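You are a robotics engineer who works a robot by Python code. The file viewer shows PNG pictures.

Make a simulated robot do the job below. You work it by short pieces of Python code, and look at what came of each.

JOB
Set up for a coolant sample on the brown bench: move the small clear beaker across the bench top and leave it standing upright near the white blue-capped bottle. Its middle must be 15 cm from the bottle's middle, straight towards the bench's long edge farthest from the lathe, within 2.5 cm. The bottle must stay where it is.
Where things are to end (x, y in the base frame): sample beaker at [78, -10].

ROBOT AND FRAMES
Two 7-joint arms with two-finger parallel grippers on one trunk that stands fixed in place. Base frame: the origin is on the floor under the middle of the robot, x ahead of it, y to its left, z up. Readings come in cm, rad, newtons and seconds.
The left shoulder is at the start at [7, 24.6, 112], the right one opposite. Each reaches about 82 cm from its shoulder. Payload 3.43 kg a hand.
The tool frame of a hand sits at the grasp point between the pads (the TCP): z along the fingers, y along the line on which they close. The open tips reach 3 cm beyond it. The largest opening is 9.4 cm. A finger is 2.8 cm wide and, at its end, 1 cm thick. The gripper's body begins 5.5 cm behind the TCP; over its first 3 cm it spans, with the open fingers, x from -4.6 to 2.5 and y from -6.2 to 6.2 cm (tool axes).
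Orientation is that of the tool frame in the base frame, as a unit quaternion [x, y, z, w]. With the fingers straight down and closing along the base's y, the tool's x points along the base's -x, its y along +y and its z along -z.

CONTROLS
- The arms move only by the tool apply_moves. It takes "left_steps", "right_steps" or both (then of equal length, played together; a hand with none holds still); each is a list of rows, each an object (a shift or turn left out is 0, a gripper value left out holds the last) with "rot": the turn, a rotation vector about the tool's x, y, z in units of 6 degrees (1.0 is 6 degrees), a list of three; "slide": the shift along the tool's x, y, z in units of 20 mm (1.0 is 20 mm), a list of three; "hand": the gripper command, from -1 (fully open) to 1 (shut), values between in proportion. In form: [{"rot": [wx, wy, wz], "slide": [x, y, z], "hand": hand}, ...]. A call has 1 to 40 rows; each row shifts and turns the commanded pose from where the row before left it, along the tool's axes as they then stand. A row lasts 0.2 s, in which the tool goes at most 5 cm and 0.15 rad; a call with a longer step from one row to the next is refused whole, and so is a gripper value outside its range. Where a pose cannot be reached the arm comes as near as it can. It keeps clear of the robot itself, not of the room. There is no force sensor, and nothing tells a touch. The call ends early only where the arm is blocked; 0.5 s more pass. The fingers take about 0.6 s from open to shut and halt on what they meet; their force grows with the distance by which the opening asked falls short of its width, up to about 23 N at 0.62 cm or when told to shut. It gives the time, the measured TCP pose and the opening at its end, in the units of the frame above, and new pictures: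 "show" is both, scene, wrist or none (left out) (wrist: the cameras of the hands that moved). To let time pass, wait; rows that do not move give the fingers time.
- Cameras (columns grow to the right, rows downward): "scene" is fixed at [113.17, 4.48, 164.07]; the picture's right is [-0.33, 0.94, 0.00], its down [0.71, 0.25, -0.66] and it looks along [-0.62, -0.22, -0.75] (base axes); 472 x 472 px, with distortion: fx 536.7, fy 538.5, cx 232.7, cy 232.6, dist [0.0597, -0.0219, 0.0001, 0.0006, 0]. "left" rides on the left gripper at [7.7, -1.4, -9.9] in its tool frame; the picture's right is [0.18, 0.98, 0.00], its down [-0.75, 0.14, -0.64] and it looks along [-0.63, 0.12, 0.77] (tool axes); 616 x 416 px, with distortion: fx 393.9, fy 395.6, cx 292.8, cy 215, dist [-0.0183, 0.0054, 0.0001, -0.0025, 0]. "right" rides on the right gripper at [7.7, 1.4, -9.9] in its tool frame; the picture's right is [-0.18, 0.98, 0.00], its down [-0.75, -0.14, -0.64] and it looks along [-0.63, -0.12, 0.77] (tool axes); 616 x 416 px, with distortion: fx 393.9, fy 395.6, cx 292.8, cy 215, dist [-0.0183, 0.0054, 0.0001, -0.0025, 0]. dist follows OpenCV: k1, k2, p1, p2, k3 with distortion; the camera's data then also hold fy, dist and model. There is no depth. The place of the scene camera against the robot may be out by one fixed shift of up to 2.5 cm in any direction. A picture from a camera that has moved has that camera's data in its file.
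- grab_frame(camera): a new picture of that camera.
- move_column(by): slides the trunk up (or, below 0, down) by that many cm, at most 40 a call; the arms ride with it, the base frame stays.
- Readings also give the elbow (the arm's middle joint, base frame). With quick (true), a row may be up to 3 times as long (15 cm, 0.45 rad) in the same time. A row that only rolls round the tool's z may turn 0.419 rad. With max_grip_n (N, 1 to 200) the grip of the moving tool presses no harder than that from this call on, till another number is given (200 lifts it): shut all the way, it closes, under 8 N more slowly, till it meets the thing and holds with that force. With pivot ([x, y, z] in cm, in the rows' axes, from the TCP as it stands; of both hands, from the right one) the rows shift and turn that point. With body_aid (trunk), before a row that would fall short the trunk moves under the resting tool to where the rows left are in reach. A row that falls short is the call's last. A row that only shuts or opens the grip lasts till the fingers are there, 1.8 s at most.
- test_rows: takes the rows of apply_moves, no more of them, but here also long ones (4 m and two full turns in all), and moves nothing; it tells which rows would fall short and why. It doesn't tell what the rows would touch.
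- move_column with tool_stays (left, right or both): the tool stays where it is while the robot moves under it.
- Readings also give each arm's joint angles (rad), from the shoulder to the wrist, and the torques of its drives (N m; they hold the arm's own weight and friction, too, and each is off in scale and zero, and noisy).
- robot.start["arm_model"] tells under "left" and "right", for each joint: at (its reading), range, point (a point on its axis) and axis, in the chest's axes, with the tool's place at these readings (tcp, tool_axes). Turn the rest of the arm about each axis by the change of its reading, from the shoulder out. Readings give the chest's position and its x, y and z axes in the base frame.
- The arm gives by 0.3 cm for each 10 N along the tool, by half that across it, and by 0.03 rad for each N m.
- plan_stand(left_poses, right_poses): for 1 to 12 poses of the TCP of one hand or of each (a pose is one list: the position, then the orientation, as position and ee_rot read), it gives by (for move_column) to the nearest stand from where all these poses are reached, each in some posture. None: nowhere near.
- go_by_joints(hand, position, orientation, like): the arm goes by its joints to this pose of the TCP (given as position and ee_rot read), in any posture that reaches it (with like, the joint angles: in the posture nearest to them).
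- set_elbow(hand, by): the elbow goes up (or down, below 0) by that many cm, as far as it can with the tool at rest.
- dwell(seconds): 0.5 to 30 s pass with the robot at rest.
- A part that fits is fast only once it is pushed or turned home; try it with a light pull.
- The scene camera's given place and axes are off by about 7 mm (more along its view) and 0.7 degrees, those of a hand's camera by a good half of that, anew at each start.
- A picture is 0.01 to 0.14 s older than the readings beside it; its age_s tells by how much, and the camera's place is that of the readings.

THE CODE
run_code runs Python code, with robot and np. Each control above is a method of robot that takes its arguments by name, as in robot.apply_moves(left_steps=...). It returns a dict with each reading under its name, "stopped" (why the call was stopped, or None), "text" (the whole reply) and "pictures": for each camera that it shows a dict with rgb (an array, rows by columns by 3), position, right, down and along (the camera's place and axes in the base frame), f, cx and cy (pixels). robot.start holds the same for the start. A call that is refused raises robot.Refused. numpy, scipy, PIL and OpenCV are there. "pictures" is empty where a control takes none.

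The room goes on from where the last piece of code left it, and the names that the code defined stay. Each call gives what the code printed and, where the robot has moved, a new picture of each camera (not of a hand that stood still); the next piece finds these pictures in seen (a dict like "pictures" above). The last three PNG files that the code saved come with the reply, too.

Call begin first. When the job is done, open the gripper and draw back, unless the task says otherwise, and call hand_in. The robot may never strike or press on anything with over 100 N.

Request:
begin()

```text
The code runs in /workdir/runs/start0.
clock: 0.0
left_position: [52.99, 8.42, 112.28]
left_ee_rot: [0.0, 1.0, 0.0, -0.001]
left_gripper_width: 9.41
left_joint angles: [2.587, 0.086, 0.597, 1.354, 0.115, -1.632, 1.059]
left_joint torques: [14.33, 3.62, 3.08, -7.26, 0.12, 0.03, 0.14]
left_elbow: [24.65, 25.45, 135.42]
right_position: [39.19, -36.96, 110.59]
right_ee_rot: [0.0, 1.0, 0.0, 0.0]
right_gripper_width: 9.37
right_joint angles: [2.655, 1.396, 0.942, 2.007, 0.974, 2.445, 2.812]
right_joint torques: [5.88, -7.46, 8.43, -2.9, -0.27, -0.13, 0.16]
right_elbow: [12.43, -52.63, 117.48]
trunk travel left (down, up): [-70.0, 14.0]
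chest position: [0.03, 0.05, 111.96]
chest axes: [[1.0, -0.0002, -0.0001], [0.0002, 1.0, 0.0002], [0.0001, -0.0002, 1.0]]
at 0 s; pictures: scene, right, left
```

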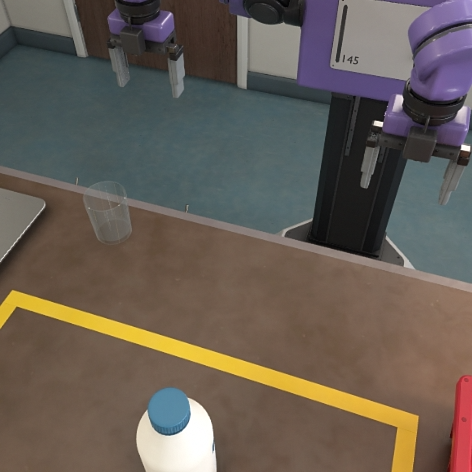

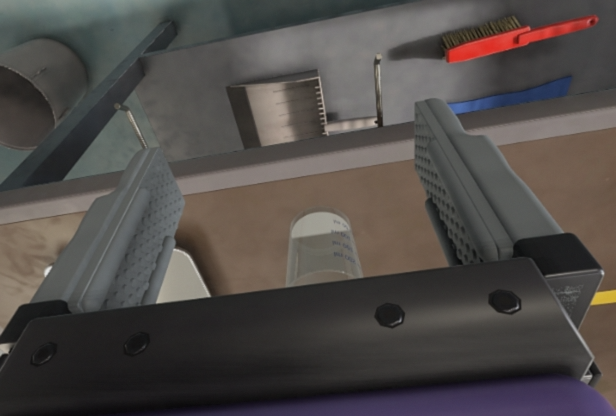

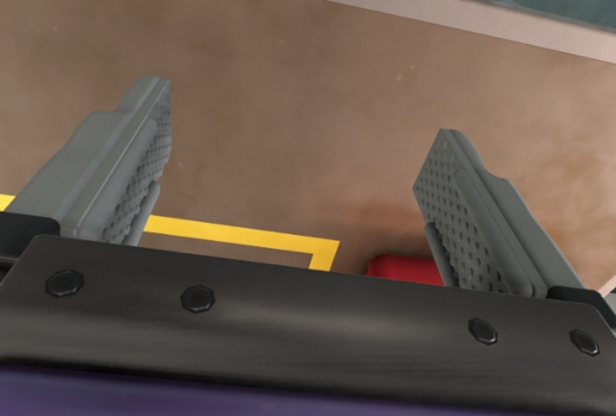

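```python
import numpy as np, cv2
from PIL import Image
print(robot.start.keys())
for k,p in robot.start['pictures'].items():
    print(k,{a:(b if a!='rgb' else b.shape) for a,b in p.items()})
print(robot.start['arm_model'])
print(robot.start['text'])
im=robot.start['pictures']['scene']['rgb']
Image.fromarray(im).resize((1416,1416),Image.LANCZOS).save('s.png')
im=robot.start['pictures']['right']['rgb']
Image.fromarray(im).resize((1540,1040),Image.LANCZOS).save('r.png')
```

```text
dict_keys(['stopped', 'text', 'clock', 'left_position', 'left_ee_rot', 'left_gripper_width', 'left_joint angles', 'left_joint torques', 'left_elbow', 'right_position', 'right_ee_rot', 'right_gripper_width', 'right_joint angles', 'right_joint torques', 'right_elbow', 'trunk travel left (down, up)', 'chest position', 'chest axes', 'pictures', 'arm_model'])
scene {'position': array([113.17,   4.48, 164.07]), 'right': array([-0.3318,  0.9434,  0.    ]), 'down': array([ 0.7076,  0.2488, -0.6614]), 'along': array([-0.6239, -0.2194, -0.7501]), 'f': 536.7, 'cx': 232.7, 'cy': 232.6, 'fy': 538.5, 'dist': array([ 0.0597, -0.0219,  0.0001,  0.0006,  0.    ]), 'model': 'radial', 'age_s': 0.102, 'rgb': (472, 472, 3)}
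right {'position': array([ 31.46, -35.64, 120.51]), 'right': array([1.826e-01, 9.832e-01, 2.000e-04]), 'down': array([ 0.7535, -0.14  ,  0.6423]), 'along': array([ 0.6315, -0.1171, -0.7664]), 'f': 393.9, 'cx': 292.8, 'cy': 215.0, 'fy': 395.6, 'dist': array([-0.0183,  0.0054,  0.0001, -0.0025,  0.    ]), 'model': 'radial', 'age_s': 0.093, 'rgb': (416, 616, 3)}
left {'position': array([ 45.29,   6.9 , 122.21]), 'right': array([-1.824e-01,  9.833e-01, -4.000e-04]), 'down': array([0.7533, 0.14  , 0.6427]), 'along': array([ 0.6319,  0.1169, -0.7662]), 'f': 393.9, 'cx': 292.8, 'cy': 215.0, 'fy': 395.6, 'dist': array([-0.0183,  0.0054,  0.0001, -0.0025,  0.    ]), 'model': 'radial', 'age_s': 0.087, 'rgb': (416, 616, 3)}
{'left': {'at': [2.58658, 0.08639, 0.59673, 1.35403, 0.11589, -1.63276, 1.05872], 'range': [[-1.15192, 2.96706], [-0.40143, 2.56563], [-2.56563, 2.56563], [0.03491, 2.51327], [-2.86234, 2.86234], [-2.86234, 2.86234], [-3.00197, 3.00197]], 'point': [[6.99, 17.72, 0.01], [6.99, 24.65, 0.0], [11.54, 25.4, 7.36], [24.34, 25.49, 23.35], [34.22, 20.44, 23.88], [52.98, 8.43, 19.26], [52.98, 8.43, 13.76]], 'axis': [[0.0, -1.0, 0.0002], [-0.85, 0.0001, 0.5268], [-0.5249, -0.0864, -0.8468], [0.44, 0.8241, -0.3568], [-0.8245, 0.5282, 0.2031], [-0.7552, -0.4241, 0.4998], [-0.0006, 0.0002, 1.0]], 'slides': [False, False, False, False, False, False, False], 'tcp': [52.99, 8.42, 0.26], 'tool_axes': [[-1.0, 0.0001, -0.0006], [0.0001, 1.0, -0.0002], [0.0006, -0.0002, -1.0]]}, 'right': {'at': [2.65534, 1.39609, 0.94318, 2.0073, 0.97442, 2.44486, 2.81173], 'range': [[-1.15192, 2.96706], [-0.40143, 2.56563], [-2.56563, 2.56563], [0.03491, 2.51327], [-2.86234, 2.86234], [-2.86234, 2.86234], [-3.00197, 3.00197]], 'point': [[6.99, -17.69, 0.01], [6.99, -24.61, 0.01], [7.69, -33.16, 1.35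], [11.98, -52.71, 5.74], [21.6, -49.35, 10.17], [39.2, -36.98, 17.56], [39.2, -36.98, 12.06]], 'axis': [[0.0, -1.0, 0.0002], [0.8842, -0.0001, -0.4672], [0.0812, -0.9848, 0.1538], [-0.4454, 0.1022, 0.8895], [0.7737, 0.5439, 0.3249], [0.2807, 0.8191, -0.5003], [0.0002, -0.0002, -1.0]], 'slides': [False, False, False, False, False, False, False], 'tcp': [39.2, -36.99, -1.44], 'tool_axes': [[-1.0, 0.0002, -0.0002], [0.0002, 1.0, -0.0002], [0.0002, -0.0002, -1.0]]}}
clock: 0.0
left_position: [52.99, 8.42, 112.28]
left_ee_rot: [0.0, 1.0, 0.0, -0.001]
left_gripper_width: 9.41
left_joint angles: [2.587, 0.086, 0.597, 1.354, 0.115, -1.632, 1.059]
left_joint torques: [14.33, 3.62, 3.08, -7.26, 0.12, 0.03, 0.14]
left_elbow: [24.65, 25.45, 135.42]
right_position: [39.19, -36.96, 110.59]
right_ee_rot: [0.0, 1.0, 0.0, 0.0]
right_gripper_width: 9.37
right_joint angles: [2.655, 1.396, 0.942, 2.007, 0.974, 2.445, 2.812]
right_joint torques: [5.88, -7.46, 8.43, -2.9, -0.27, -0.13, 0.16]
right_elbow: [12.43, -52.63, 117.48]
trunk travel left (down, up): [-70.0, 14.0]
chest position: [0.03, 0.05, 111.96]
chest axes: [[1.0, -0.0002, -0.0001], [0.0002, 1.0, 0.0002], [0.0001, -0.0002, 1.0]]
at 0 s; pictures: s.png, r.png
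```

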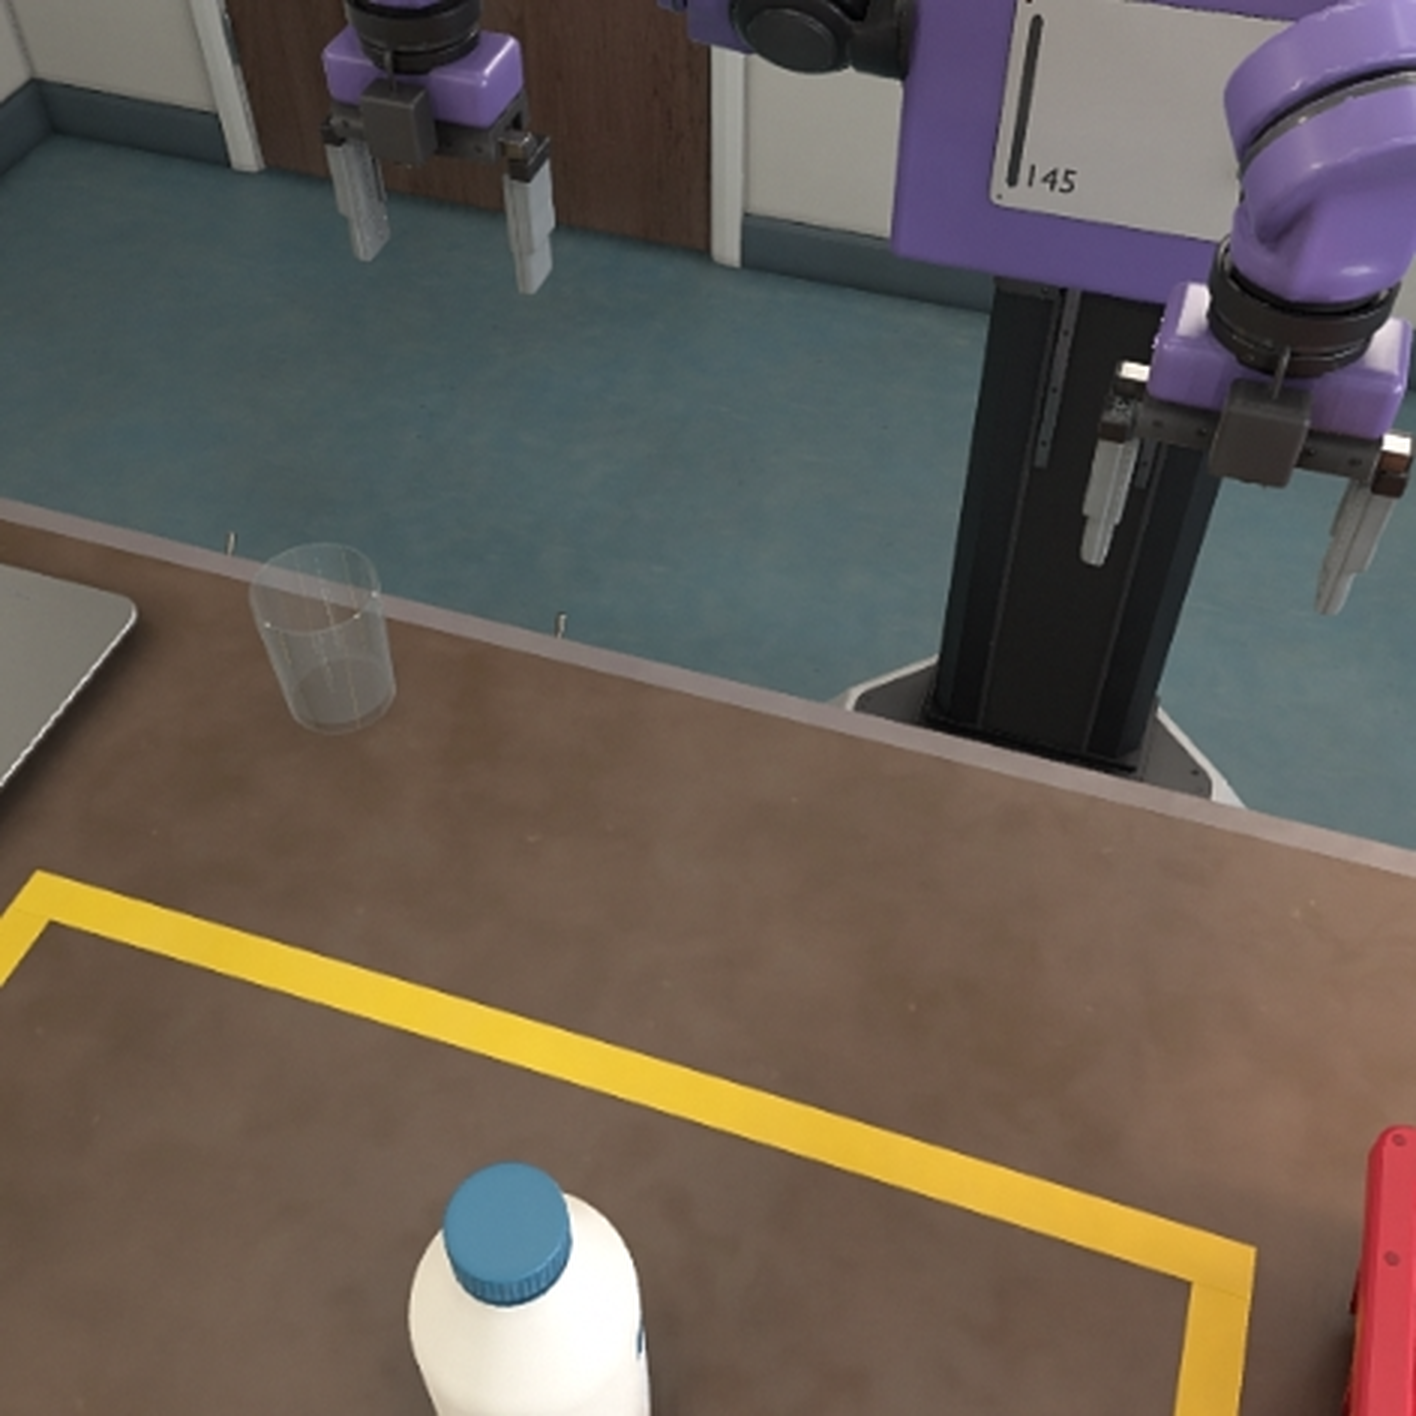

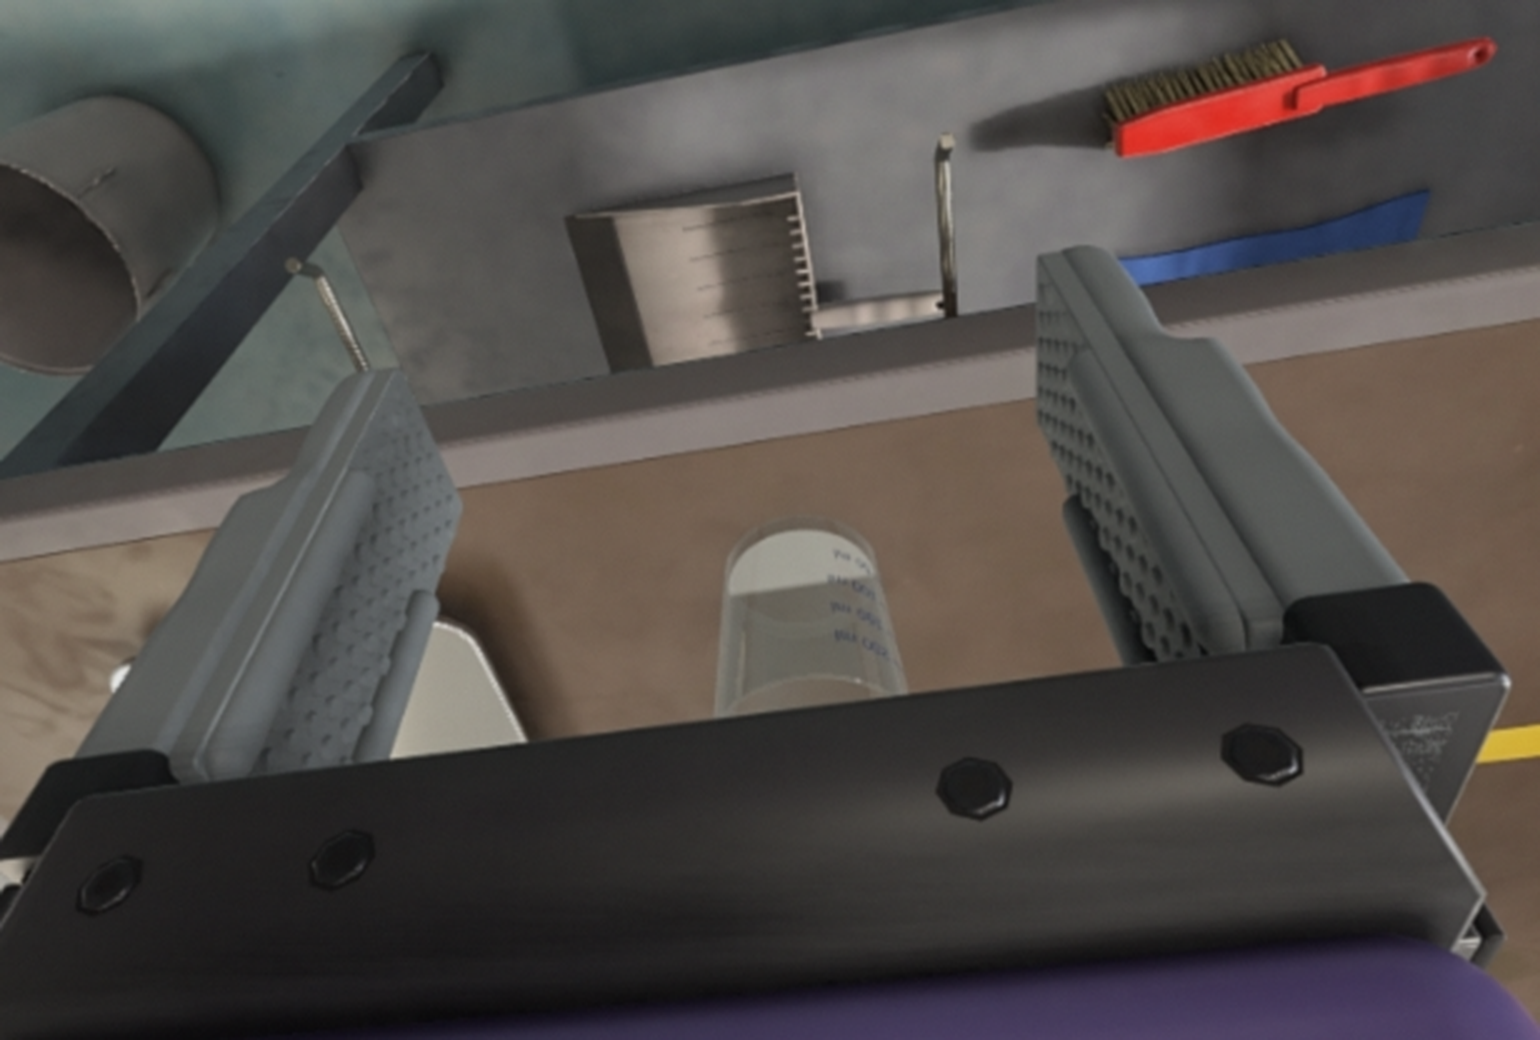

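```python
from scipy.spatial.transform import Rotation as Rot
def ray(p,u,v):
    K=np.array([[p['f'],0,p['cx']],[0,p['fy'],p['cy']],[0,0,1]])
    x,y=cv2.undistortPoints(np.array([[[u,v]]],float),K,np.array(p['dist'],float))[0,0]
    d=x*np.array(p['right'])+y*np.array(p['down'])+np.array(p['along'])
    return np.array(p['position'],float),d/np.linalg.norm(d)
def onz(p,u,v,z):
    o,d=ray(p,u,v); return o+d*(z-o[2])/d[2]
def tri(*rs):
    A=np.zeros((3,3));b=np.zeros(3)
    for o,d in rs:
        M=np.eye(3)-np.outer(d,d);A+=M;b+=M@o
    x=np.linalg.solve(A,b)
    return x,[round(float(np.linalg.norm(np.cross(x-o,d))),2) for o,d in rs]
def proj(p,X):
    X=np.atleast_2d(np.array(X,float))-np.array(p['position'])
    C=np.stack([X@p['right'],X@p['down'],X@p['along']],1)
    K=np.array([[p['f'],0,p['cx']],[0,p['fy'],p['cy']],[0,0,1]])
    return cv2.projectPoints(C,np.zeros(3),np.zeros(3),K,np.array(p['dist'],float))[0][:,0]
P0=robot.start['pictures']
S,R0,L0=P0['scene'],P0['right'],P0['left']
print('tape corner',tri(ray(S,418.3,416),ray(L0,340,241)))
print('beaker bottom',tri(ray(S,114,230.5),ray(R0,320.5,231)))
print('hook tip',tri(ray(S,187,205),ray(R0,378,56)))
for z in (80,85,90):
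    print(z,'beaker',onz(S,114,230.5,z),onz(R0,320.5,231,z),'tape',onz(S,418.3,416,z),onz(L0,340,241,z),onz(S,13,290,z))
    print('  edge',onz(S,0,173,z),onz(S,471,292,z),onz(R0,0,224,z),onz(R0,615,127,z))
for z in (100,105,110,115): print(onz(S,169,405,z))
```

```text
tape corner (array([75.03471049, 18.31906601, 89.61312804]), [0.41, 0.41])
beaker bottom (array([ 58.73468175, -37.74386221,  90.54277034]), [0.07, 0.07])
hook tip (array([ 43.8884845 , -30.11085512,  85.40495882]), [0.3, 0.3])
80 beaker [ 50.92617987 -43.71174521  80.        ] [ 68.38307521 -38.57132658  80.        ] tape [70.00926293 20.57410423 80.        ] [83.74516269 21.1313796  80.        ] [ 70.66149906 -54.56182461  80.        ]
  edge [ 43.81807628 -76.36264925  80.        ] [42.37799401 27.13727294 80.        ] [ 59.07465152 -81.61158972  80.        ] [58.72099004 -3.0690783  80.        ]
85 beaker [ 54.62808424 -40.84557742  85.        ] [ 63.82579611 -38.20952375  85.        ] tape [72.57621529 19.61691948 85.        ] [79.18994323 19.44559666 85.        ] [ 73.18966017 -51.05035651  85.        ]
  edge [ 47.94272977 -71.55459351  85.        ] [46.5882953  25.78974868 85.        ] [ 55.66627686 -75.93748583  85.        ] [55.35626651 -7.08918712 85.        ]
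90 beaker [ 58.32998862 -37.97940963  90.        ] [ 59.26851702 -37.84772091  90.        ] tape [75.14316766 18.65973474 90.        ] [74.63472377 17.75981371 90.        ] [ 75.71782129 -47.53888841  90.        ]
  edge [ 52.06738326 -66.74653776  90.        ] [50.7985966  24.44222442 90.        ] [ 52.2579022  -70.26338194  90.        ] [ 51.99154298 -11.10929595  90.        ]
[ 89.1765048  -12.30187223 100.        ]
[ 91.04894862 -10.99222089 105.        ]
[ 92.92139245  -9.68256956 110.        ]
[ 94.79383628  -8.37291822 115.        ]
at 0 s; pictures: none, as the robot has not moved
```

```python
state=dict(robot.start)
def upd(r):
    global state
    state.update({k:v for k,v in r.items() if k!='pictures'})
    return r
def pose(h):
    return np.array(state[h+'_position'],float),Rot.from_quat(state[h+'_ee_rot'])
def ori(tilt,yaw=0,camtop=True):
    t=np.radians(tilt)
    z=np.array([np.cos(t),0,-np.sin(t)]);x=np.array([np.sin(t),0,np.cos(t)])*(1 if camtop else -1)
    return Rot.from_euler('z',yaw,degrees=True)*Rot.from_matrix(np.stack([x,np.cross(z,x),z],1))
def rows(p0,R0,p1,R1,step=2.0,ang=0.1,smooth=False,hand=None):
    p0=np.array(p0,float);p1=np.array(p1,float)
    rv=(R0.inv()*R1).as_rotvec()
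    n=max(1,int(np.ceil(max(np.linalg.norm(p1-p0)/step,np.linalg.norm(rv)/ang)*(1.5 if smooth else 1))))
    s=np.linspace(0,1,n+1)
    if smooth: s=3*s**2-2*s**3
    out=[]
    for a,b in zip(s[:-1],s[1:]):
        Ra=R0*Rot.from_rotvec(rv*a)
        d=Ra.inv().apply((p1-p0)*(b-a))
        r={'slide':[float(v) for v in d/2],'rot':[float(v) for v in np.degrees(rv*(b-a))/6]}
        if hand is not None: r['hand']=hand
        out.append(r)
    return out
AM=robot.start['arm_model']
def fk(h,q,chest=None):
    m=AM[h];T=np.eye(4);pts=[]
    for i in range(7):
        pts.append((T@np.r_[m['point'][i],1])[:3])
        a=np.array(m['axis'][i]);a=a/np.linalg.norm(a);Rm=Rot.from_rotvec(a*(q[i]-m['at'][i])).as_matrix()
        Ti=np.eye(4);Ti[:3,:3]=Rm;Ti[:3,3]=np.array(m['point'][i])-Rm@np.array(m['point'][i]);T=T@Ti
    c=np.array(state['chest position']) if chest is None else np.array(chest)
    return (T@np.r_[m['tcp'],1])[:3]+c,Rot.from_matrix(T[:3,:3]@np.array(m['tool_axes']).T),np.array(pts)+c
print(fk('right',state['right_joint angles'])[0])
for t in (30,):
    Q=list(ori(t).as_quat())
    print(robot.plan_stand(right_poses=[[48,-37.8,104]+Q,[58.8,-37.8,96.5]+Q,[58.8,-37.8,103]+Q,[78,-10,103]+Q,[78,-10,96.5]+Q])['text'])
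p,R=pose('right')
for sg in (1,-1):
    rr=[{'rot':[0,0,sg*15]},{'rot':[0,0,sg*15]}]
    R1=R*Rot.from_rotvec([0,0,np.pi])
    rr+=rows(p,R1,[48,-37.8,106],ori(30),step=5,ang=.15)
    rr+=rows([48,-37.8,106],ori(30),[58.8,-37.8,96.5],ori(30),step=5)
    rr+=rows([58.8,-37.8,96.5],ori(30),[78,-10,96.5],ori(30),step=5)
    print(sg,robot.test_rows(right_steps=rr)['text'])
```

```text
[ 39.23262631 -36.95648613 110.47672025]
by: 0.0
1 right hand would fall short: row 1, 2, 3, 4, 5, 6, 7, 8, 9, 10, 11, 12, 13, 14, 15, 16, 17, 18, 19 (row 1: joint 6, 7 at its end (1 is at the shoulder); short by 0.1 cm and 1.065 rad; another posture of the arm reaches the last pose; with body_aid the robot looks for a place from which the rows are in reach)
-1 every row is in reach
at 0 s; pictures: scene
```

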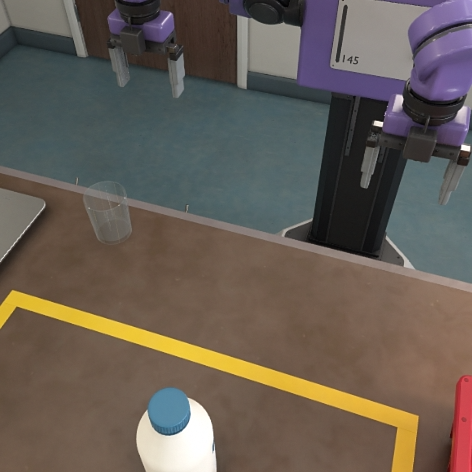

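```python
def show(r,h='right'):
    upd(r)
    print('stopped',r['stopped'],'|',state[h+'_position'],state[h+'_ee_rot'],'w',state[h+'_gripper_width'],'\n q',state[h+'_joint angles'],'elbow',state[h+'_elbow'],'chest',state['chest position'],'\n tq',state[h+'_joint torques'])
    return r
def go(h,p1,R1=None,step=2.0,ang=0.1,smooth=True,showp='none',**kw):
    p,R=pose(h)
    if R1 is None: R1=R
    rr=rows(p,R,p1,R1,step,ang,smooth)
    assert len(rr)<=40,len(rr)
    t=robot.test_rows(**{h+'_steps':rr})['text']
    if 'every row is in reach' not in t:
        print('NOT MOVED',t);return None
    return show(robot.apply_moves(**{h+'_steps':rr},show=showp,**kw),h)
r=show(robot.apply_moves(right_steps=[{'rot':[0,0,-2]}]*15))
r=go('right',[48,-37.8,107],ori(35))
```

```text
stopped None | [39.16, -37.01, 110.54] [1.0, 0.0, -0.002, -0.001] w 9.37 
 q [2.747, 1.388, 0.838, 2.011, 1.009, 2.41, -0.314] elbow [11.83, -52.69, 118.38] chest [0.04, -0.09, 112.16] 
 tq [6.09, -7.57, 8.39, -2.66, -0.35, -0.06, 0.14]
stopped None | [48.14, -37.84, 106.94] [0.886, 0.0, 0.464, 0.001] w 9.37 
 q [2.585, 1.874, 0.857, 2.367, 0.67, 1.34, 0.237] elbow [5.38, -52.81, 105.53] chest [-0.03, -0.07, 112.03] 
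 tq [4.58, -7.08, 8.31, 0.51, -0.61, -1.08, 0.1]
at 7 s; pictures: scene, right
```

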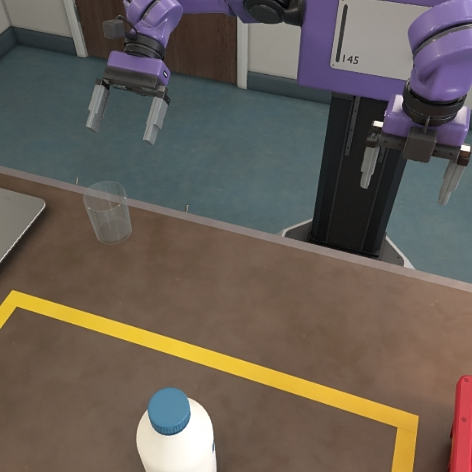

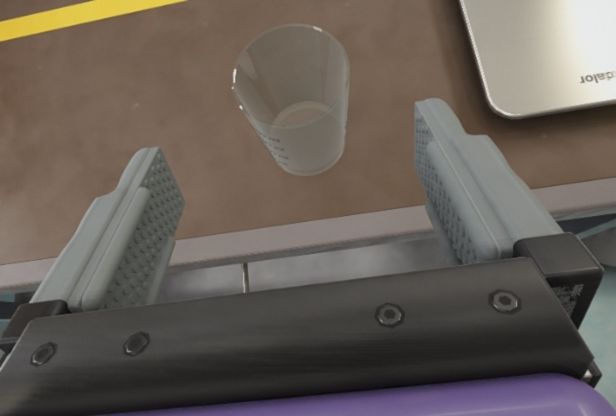

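```python
R1p=seen['right'];S1=seen['scene']
print({a:b for a,b in R1p.items() if a!='rgb'})
def crop(p,u0,v0,u1,v1,k,name,pts=None,grid=10):
    im=cv2.resize(p['rgb'][v0:v1,u0:u1],None,fx=k,fy=k,interpolation=cv2.INTER_CUBIC).copy()
    if grid:
        for u in range(-(-u0//grid)*grid,u1,grid):
            x=int((u-u0+.5)*k);cv2.line(im,(x,0),(x,8),(255,255,0),1);cv2.putText(im,str(u),(x-12,20),0,.35,(255,255,0),1)
        for v in range(-(-v0//grid)*grid,v1,grid):
            y=int((v-v0+.5)*k);cv2.line(im,(0,y),(8,y),(255,255,0),1);cv2.putText(im,str(v),(10,y+4),0,.35,(255,255,0),1)
    if pts is not None:
        for u,v in pts: cv2.circle(im,(int((u-u0+.5)*k),int((v-v0+.5)*k)),2,(255,0,0),-1)
    Image.fromarray(im).save(name)
crop(R1p,210,10,380,190,6,'a.png')
crop(S1,70,170,150,255,10,'b.png')
```

```text
{'position': array([ 44.48, -39.36, 119.07]), 'right': array([-0.104 , -0.9832, -0.15  ]), 'down': array([-0.957 ,  0.14  , -0.2541]), 'along': array([ 0.2709,  0.1172, -0.9555]), 'f': 393.9, 'cx': 292.8, 'cy': 215.0, 'fy': 395.6, 'dist': array([-0.0183,  0.0054,  0.0001, -0.0025,  0.    ]), 'model': 'radial', 'age_s': 0.101}
at 7 s; pictures: a.png, b.png
```

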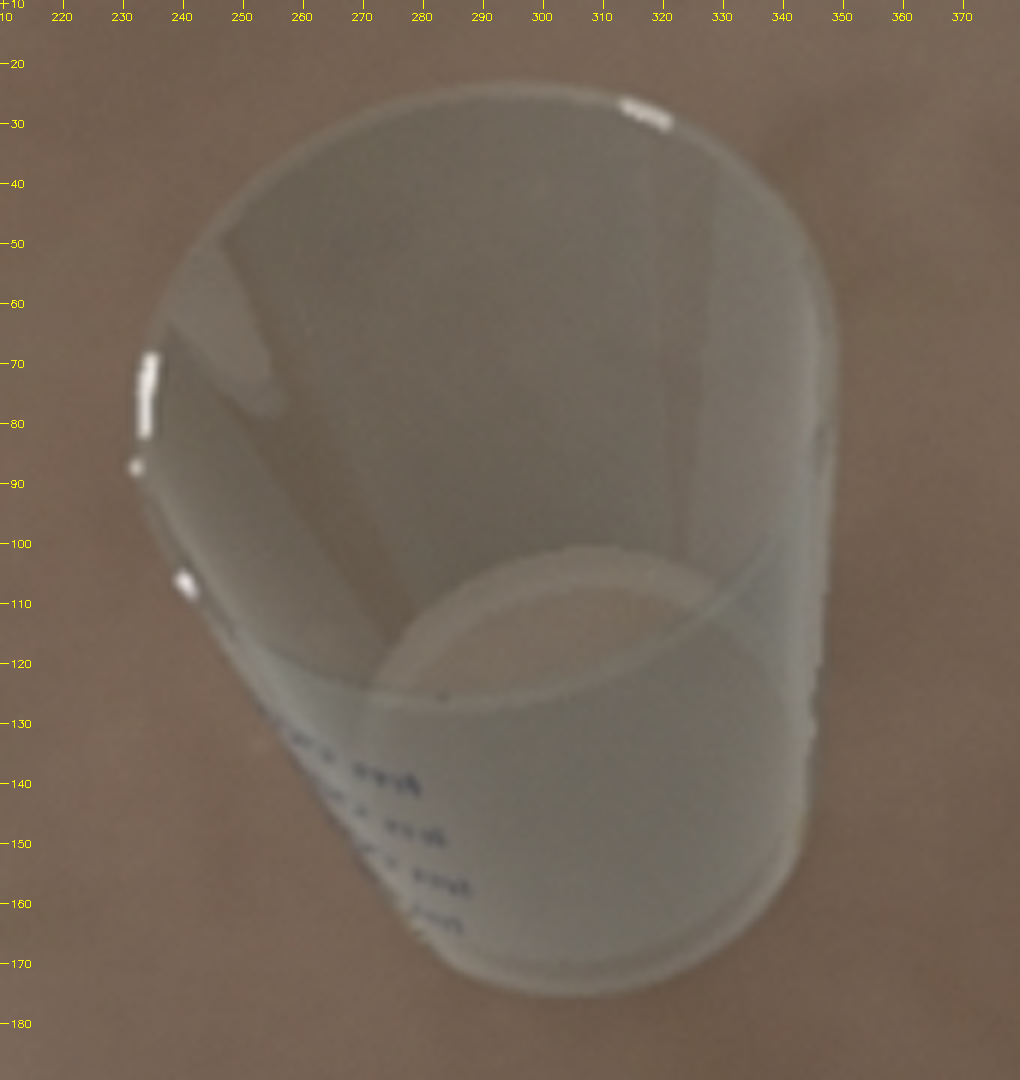

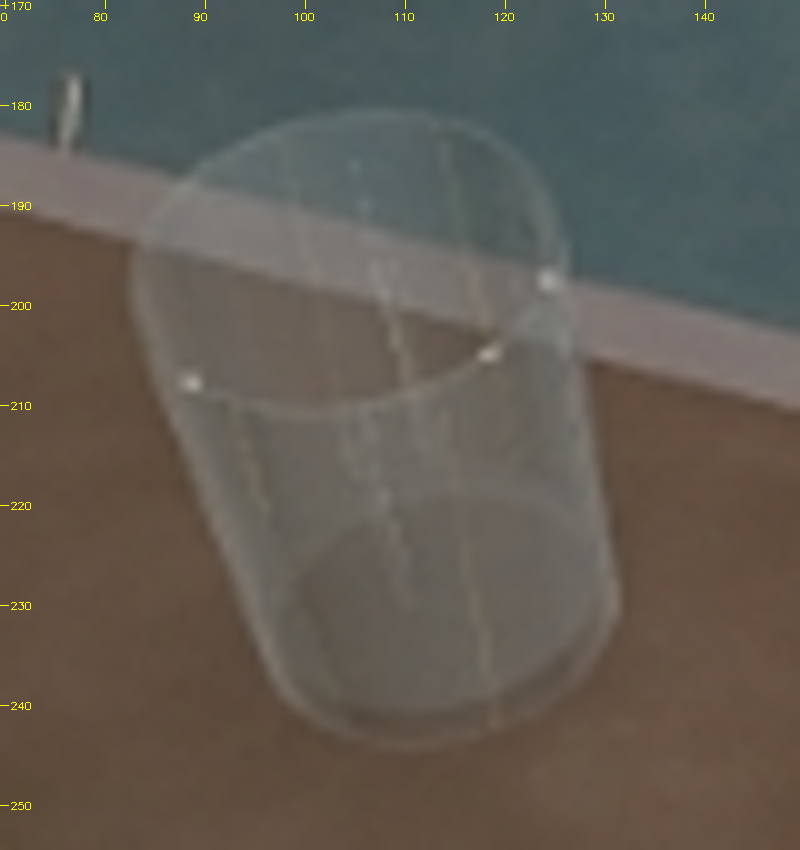

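```python
from scipy.optimize import least_squares
def cv(pts,u0,v0,k): return [(u0+x/k-.5,v0+y/k-.5) for x,y in pts]
rimR=cv([(520,82),(400,97),(300,143),(215,222),(160,315),(138,430),(180,590),(270,668),(440,712),(600,675),(720,602),(836,330),(805,225),(735,150),(640,103)],210,10,6)
botR=cv([(570,997),(470,975),(680,968),(770,900),(800,845),(590,546),(470,580),(395,650),(700,573)],210,10,6)
rimS=cv([(385,108),(280,124),(190,175),(130,270),(190,388),(310,415),(420,395),(495,358),(565,250),(540,170),(470,120)],70,170,10)
botS=cv([(410,750),(330,735),(280,695),(510,728),(590,668),(620,600),(470,490),(360,520),(560,510)],70,170,10)
def circ(p,pts,z):
    X=np.array([onz(p,u,v,z)[:2] for u,v in pts])
    f=least_squares(lambda c:np.linalg.norm(X-c[:2],axis=1)-c[2],[*X.mean(0),3])
    return np.round(f.x,2),round(float(np.std(f.fun)),3)
for z in (97,98,99,100): print('rim',z,circ(R1p,rimR,z),circ(S1,rimS,z))
for z in (89,90,91): print('bot',z,circ(R1p,botR,z),circ(S1,botS,z))
# bench edge & hook from two wrist views
print(tri(ray(R0,378,56),ray(S,187,205)))
for z in (89,90,91): print(z,onz(R1p,0,264,z),onz(R1p,300,222,z),onz(R1p,615,177,z),onz(R0,0,224,z),onz(R0,615,127,z))
```

```text
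rim 97 (array([ 60.22, -37.43,   3.87]), 0.043) (array([ 56.63, -39.47,   3.82]), 0.038)
rim 98 (array([ 59.5 , -37.51,   3.7 ]), 0.041) (array([ 57.48, -38.81,   3.77]), 0.038)
rim 99 (array([ 58.79, -37.6 ,   3.52]), 0.039) (array([ 58.32, -38.16,   3.71]), 0.037)
rim 100 (array([ 58.08, -37.69,   3.35]), 0.037) (array([ 59.16, -37.5 ,   3.65]), 0.037)
bot 89 (array([ 59.54, -37.49,   3.38]), 0.036) (array([ 57.78, -38.52,   3.22]), 0.063)
bot 90 (array([ 59.04, -37.55,   3.27]), 0.035) (array([ 58.52, -37.95,   3.18]), 0.063)
bot 91 (array([ 58.54, -37.61,   3.15]), 0.034) (array([ 59.26, -37.38,   3.14]), 0.062)
(array([ 43.8884845 , -30.11085512,  85.40495882]), [0.3, 0.3])
89 [52.36002478 -9.55084222 89.        ] [ 52.35289419 -36.18344607  89.        ] [ 52.39273223 -59.7058497   89.        ] [ 52.93957713 -71.39820272  89.        ] [ 52.66448768 -10.30527418  89.        ]
90 [ 52.09796875 -10.54216772  90.        ] [ 52.0910753  -36.28908471  90.        ] [ 52.12958849 -59.02923348  90.        ] [ 52.2579022  -70.26338194  90.        ] [ 51.99154298 -11.10929595  90.        ]
91 [ 51.83591272 -11.53349322  91.        ] [ 51.8292564  -36.39472335  91.        ] [ 51.86644475 -58.35261726  91.        ] [ 51.57622726 -69.12856116  91.        ] [ 51.31859827 -11.91331771  91.        ]
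at 7 s; pictures: none, as the robot has not moved
```

```python
r=go('left',[56,20,116],ori(52,-42,False))
```

```text
stopped None | [55.97, 20.03, 115.87] [0.338, 0.882, -0.116, 0.307] w 9.41 
 q [2.71, 0.813, 0.665, 1.758, -0.503, -1.019, 0.08] elbow [17.97, 44.24, 130.34] chest [0.02, -0.0, 112.05] 
 tq [12.22, -5.28, 7.77, -5.89, 0.32, 0.55, 0.19]
at 11 s; pictures: scene, left
```

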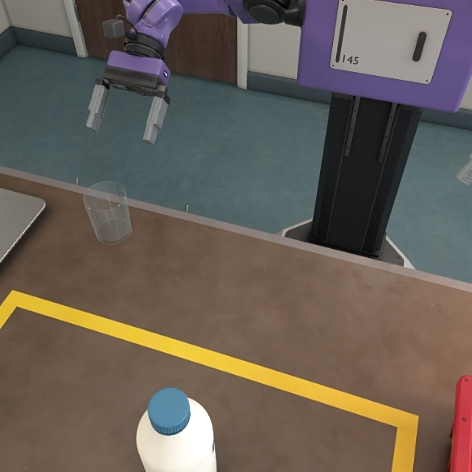

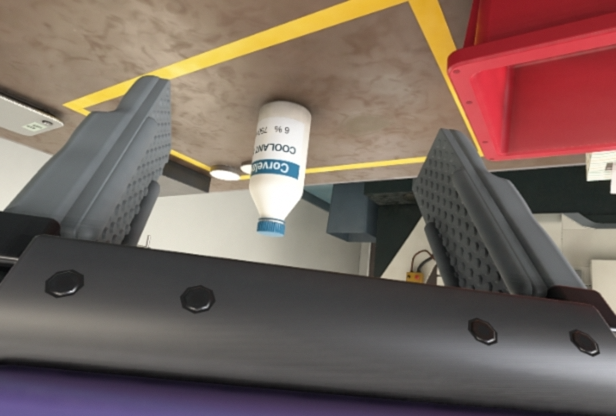

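```python
L1=seen['left'];S2=seen['scene']
Image.fromarray(L1['rgb'][::-1,::-1]).resize((1232,832),Image.LANCZOS).save('c.png')
crop(L1,225,85,335,250,6,'a.png',pts=proj(L1,[[93,-10,90],[93,-10,110]]))
crop(S2,125,375,230,472,8,'b.png')
print('cap',tri(ray(L1,270.5,231),ray(S2,168.5,405.5)))
print('tape',tri(ray(L1,63,105),ray(S2,13,290)))
```

```text
cap (array([ 92.88978612,  -9.63217302, 109.10400976]), [0.36, 0.36])
tape (array([ 75.73409122, -47.65117378,  89.27484785]), [0.42, 0.42])
at 11 s; pictures: c.png, a.png, b.png
```

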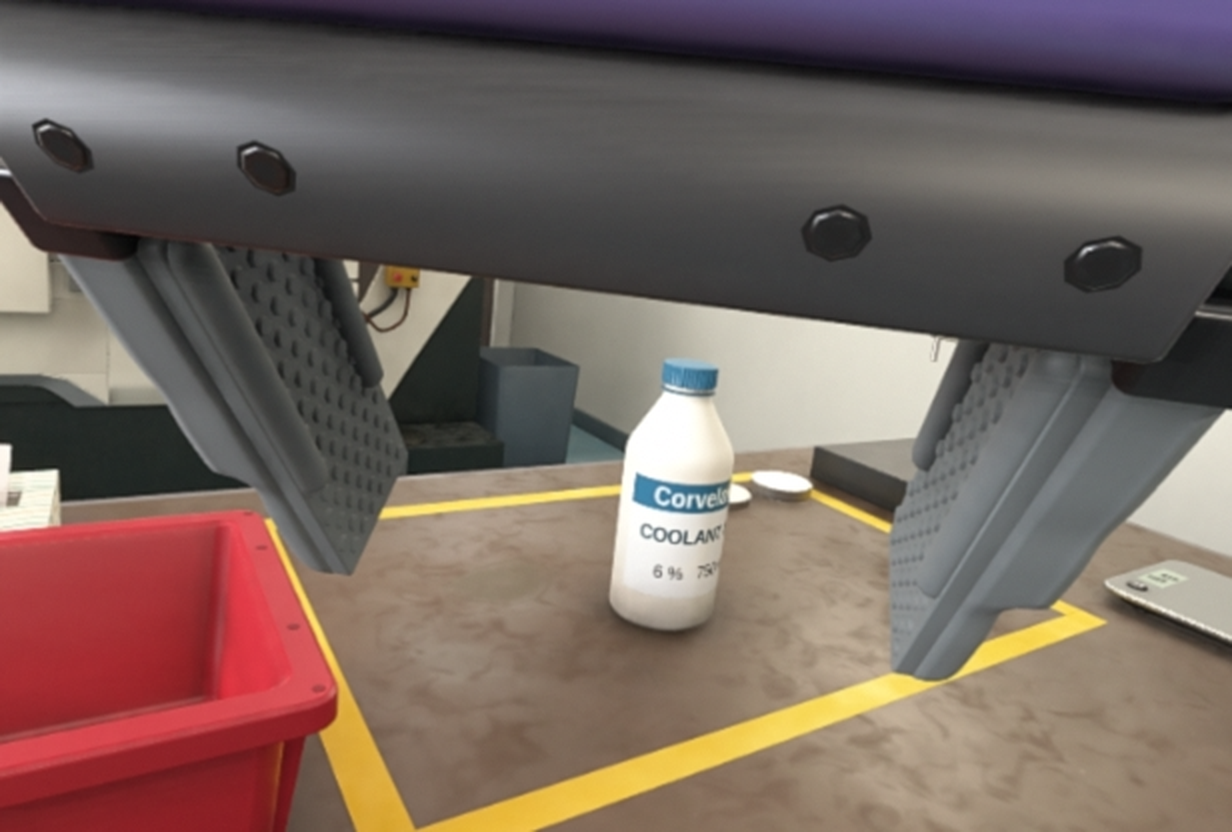

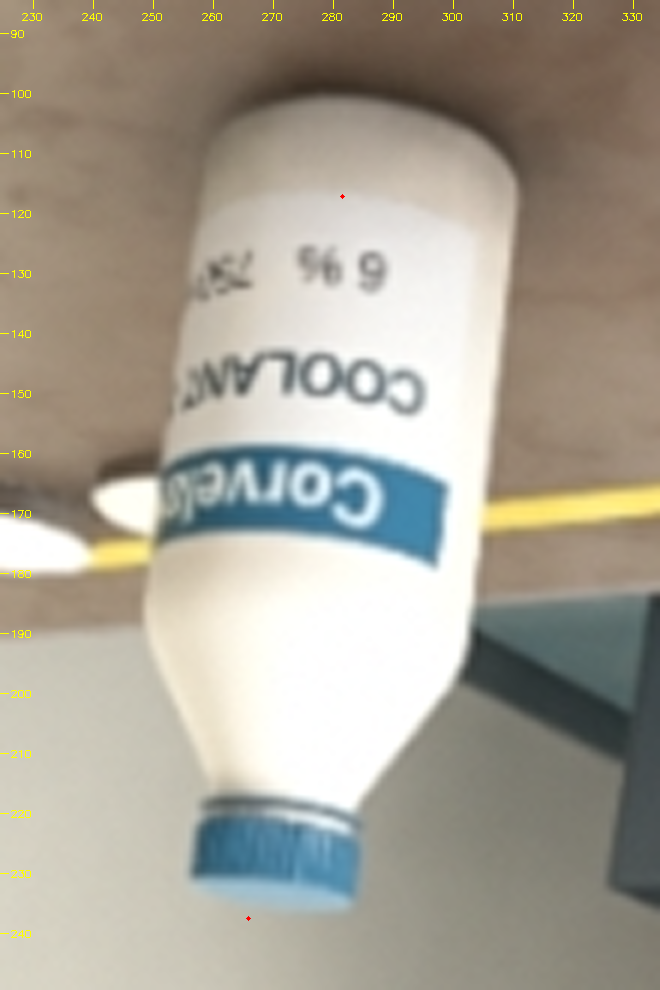

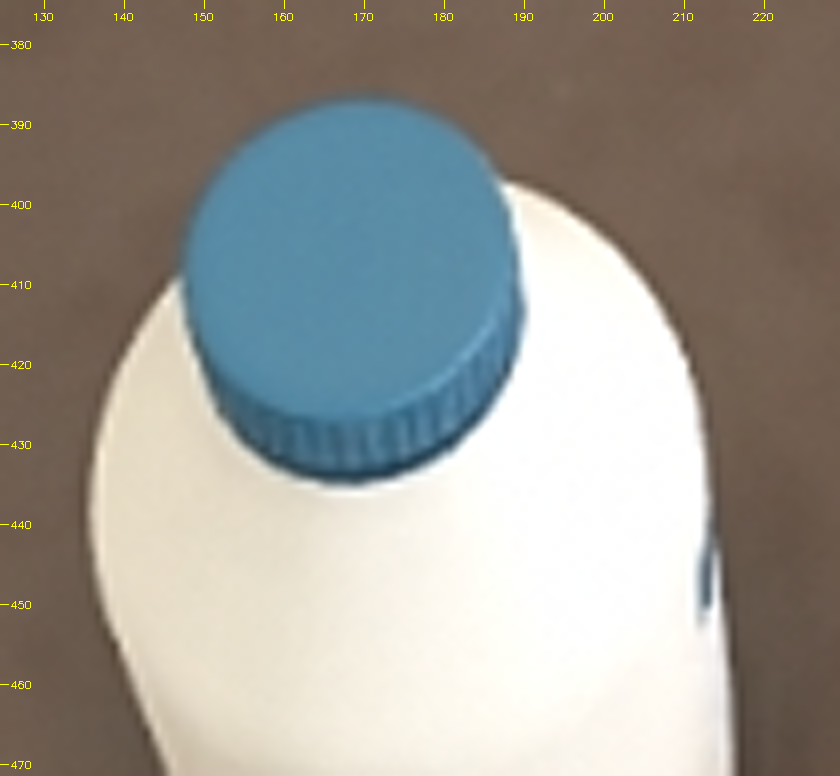

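```python
RG=ori(30);G=np.array([58.9,-37.6,96.3]);zt=RG.apply([0,0,1])
r=go('right',G-8.5*zt,RG,step=1.5,showp='both')
p=r['pictures']['right'];R2p=p
th=np.linspace(0,2*np.pi,40)
def model(c,z0=90): return np.r_[np.c_[c[0]+3.52*np.cos(th),c[1]+3.52*np.sin(th),np.full(40,z0+9.)],np.c_[c[0]+3.27*np.cos(th),c[1]+3.27*np.sin(th),np.full(40,z0)]]
crop(p,130,0,480,300,3,'a.png',pts=proj(p,model(G)),grid=20)
```

```text
stopped None | [51.54, -37.62, 100.54] [0.866, -0.001, 0.499, 0.0] w 9.37 
 q [2.559, 1.847, 0.599, 2.309, 0.469, 1.021, 0.501] elbow [5.12, -52.71, 105.56] chest [0.03, -0.0, 112.05] 
 tq [4.71, -6.95, 9.01, 2.85, -0.78, -1.04, 0.21]
at 12 s; pictures: scene, right, a.png
```

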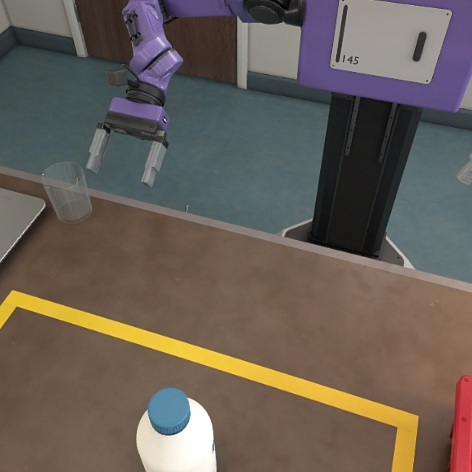

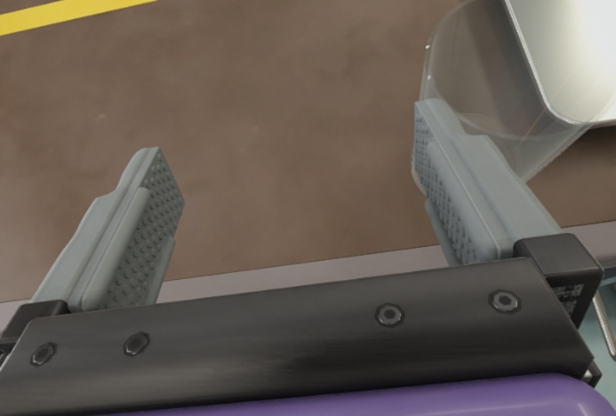

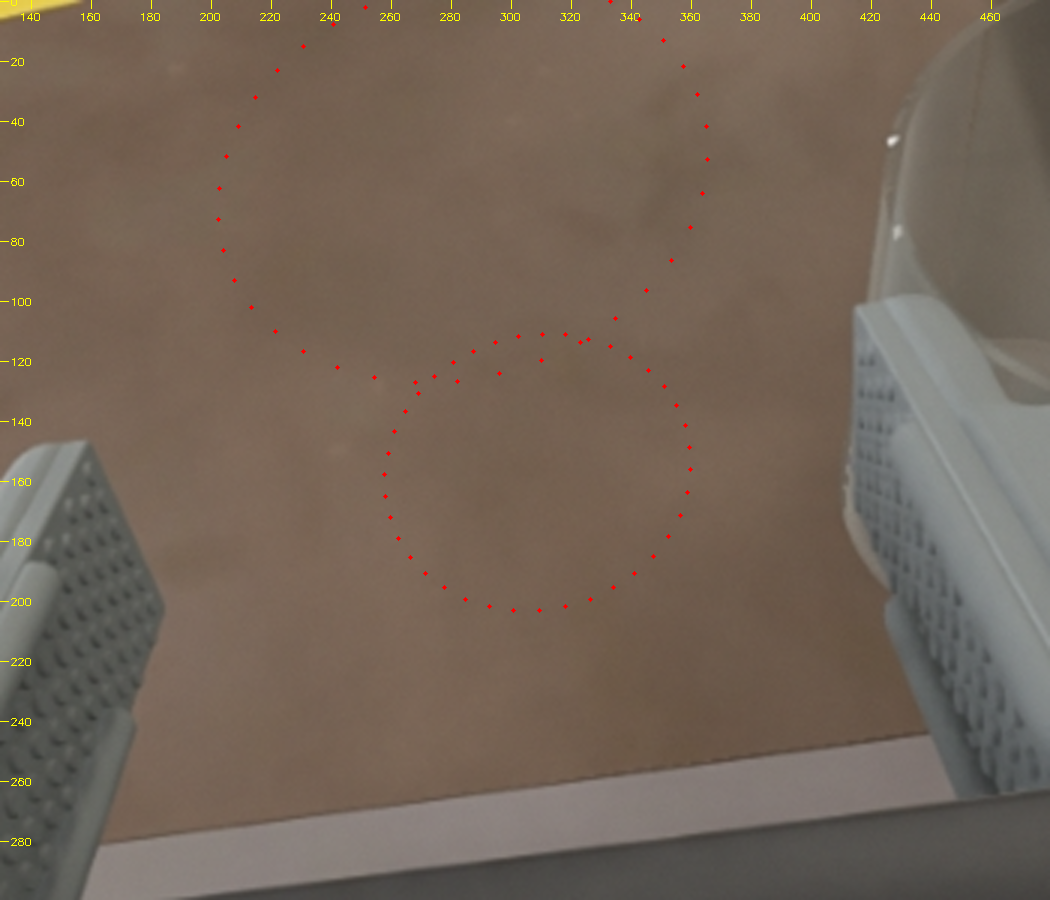

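```python
Sa=seen['scene'];Ra=seen['right']
r=show(robot.dwell(seconds=2))
Sb=robot.grab_frame(camera='scene')['pictures']['scene'];Rb=robot.grab_frame(camera='right')['pictures']['right']
crop(Sa,10,140,130,250,8,'a.png')
crop(Sb,10,140,130,250,8,'b.png')
crop(Rb,390,0,616,230,5,'c.png')
```

```text
stopped None | [51.52, -37.61, 100.55] [0.866, -0.001, 0.499, 0.0] w 9.37 
 q [2.559, 1.847, 0.6, 2.309, 0.469, 1.021, 0.499] elbow [5.6, -52.77, 105.53] chest [0.02, -0.0, 112.05] 
 tq [4.7, -7.26, 9.12, 2.64, -0.72, -0.94, 0.16]
at 14 s; pictures: scene, a.png, b.png, c.png
```

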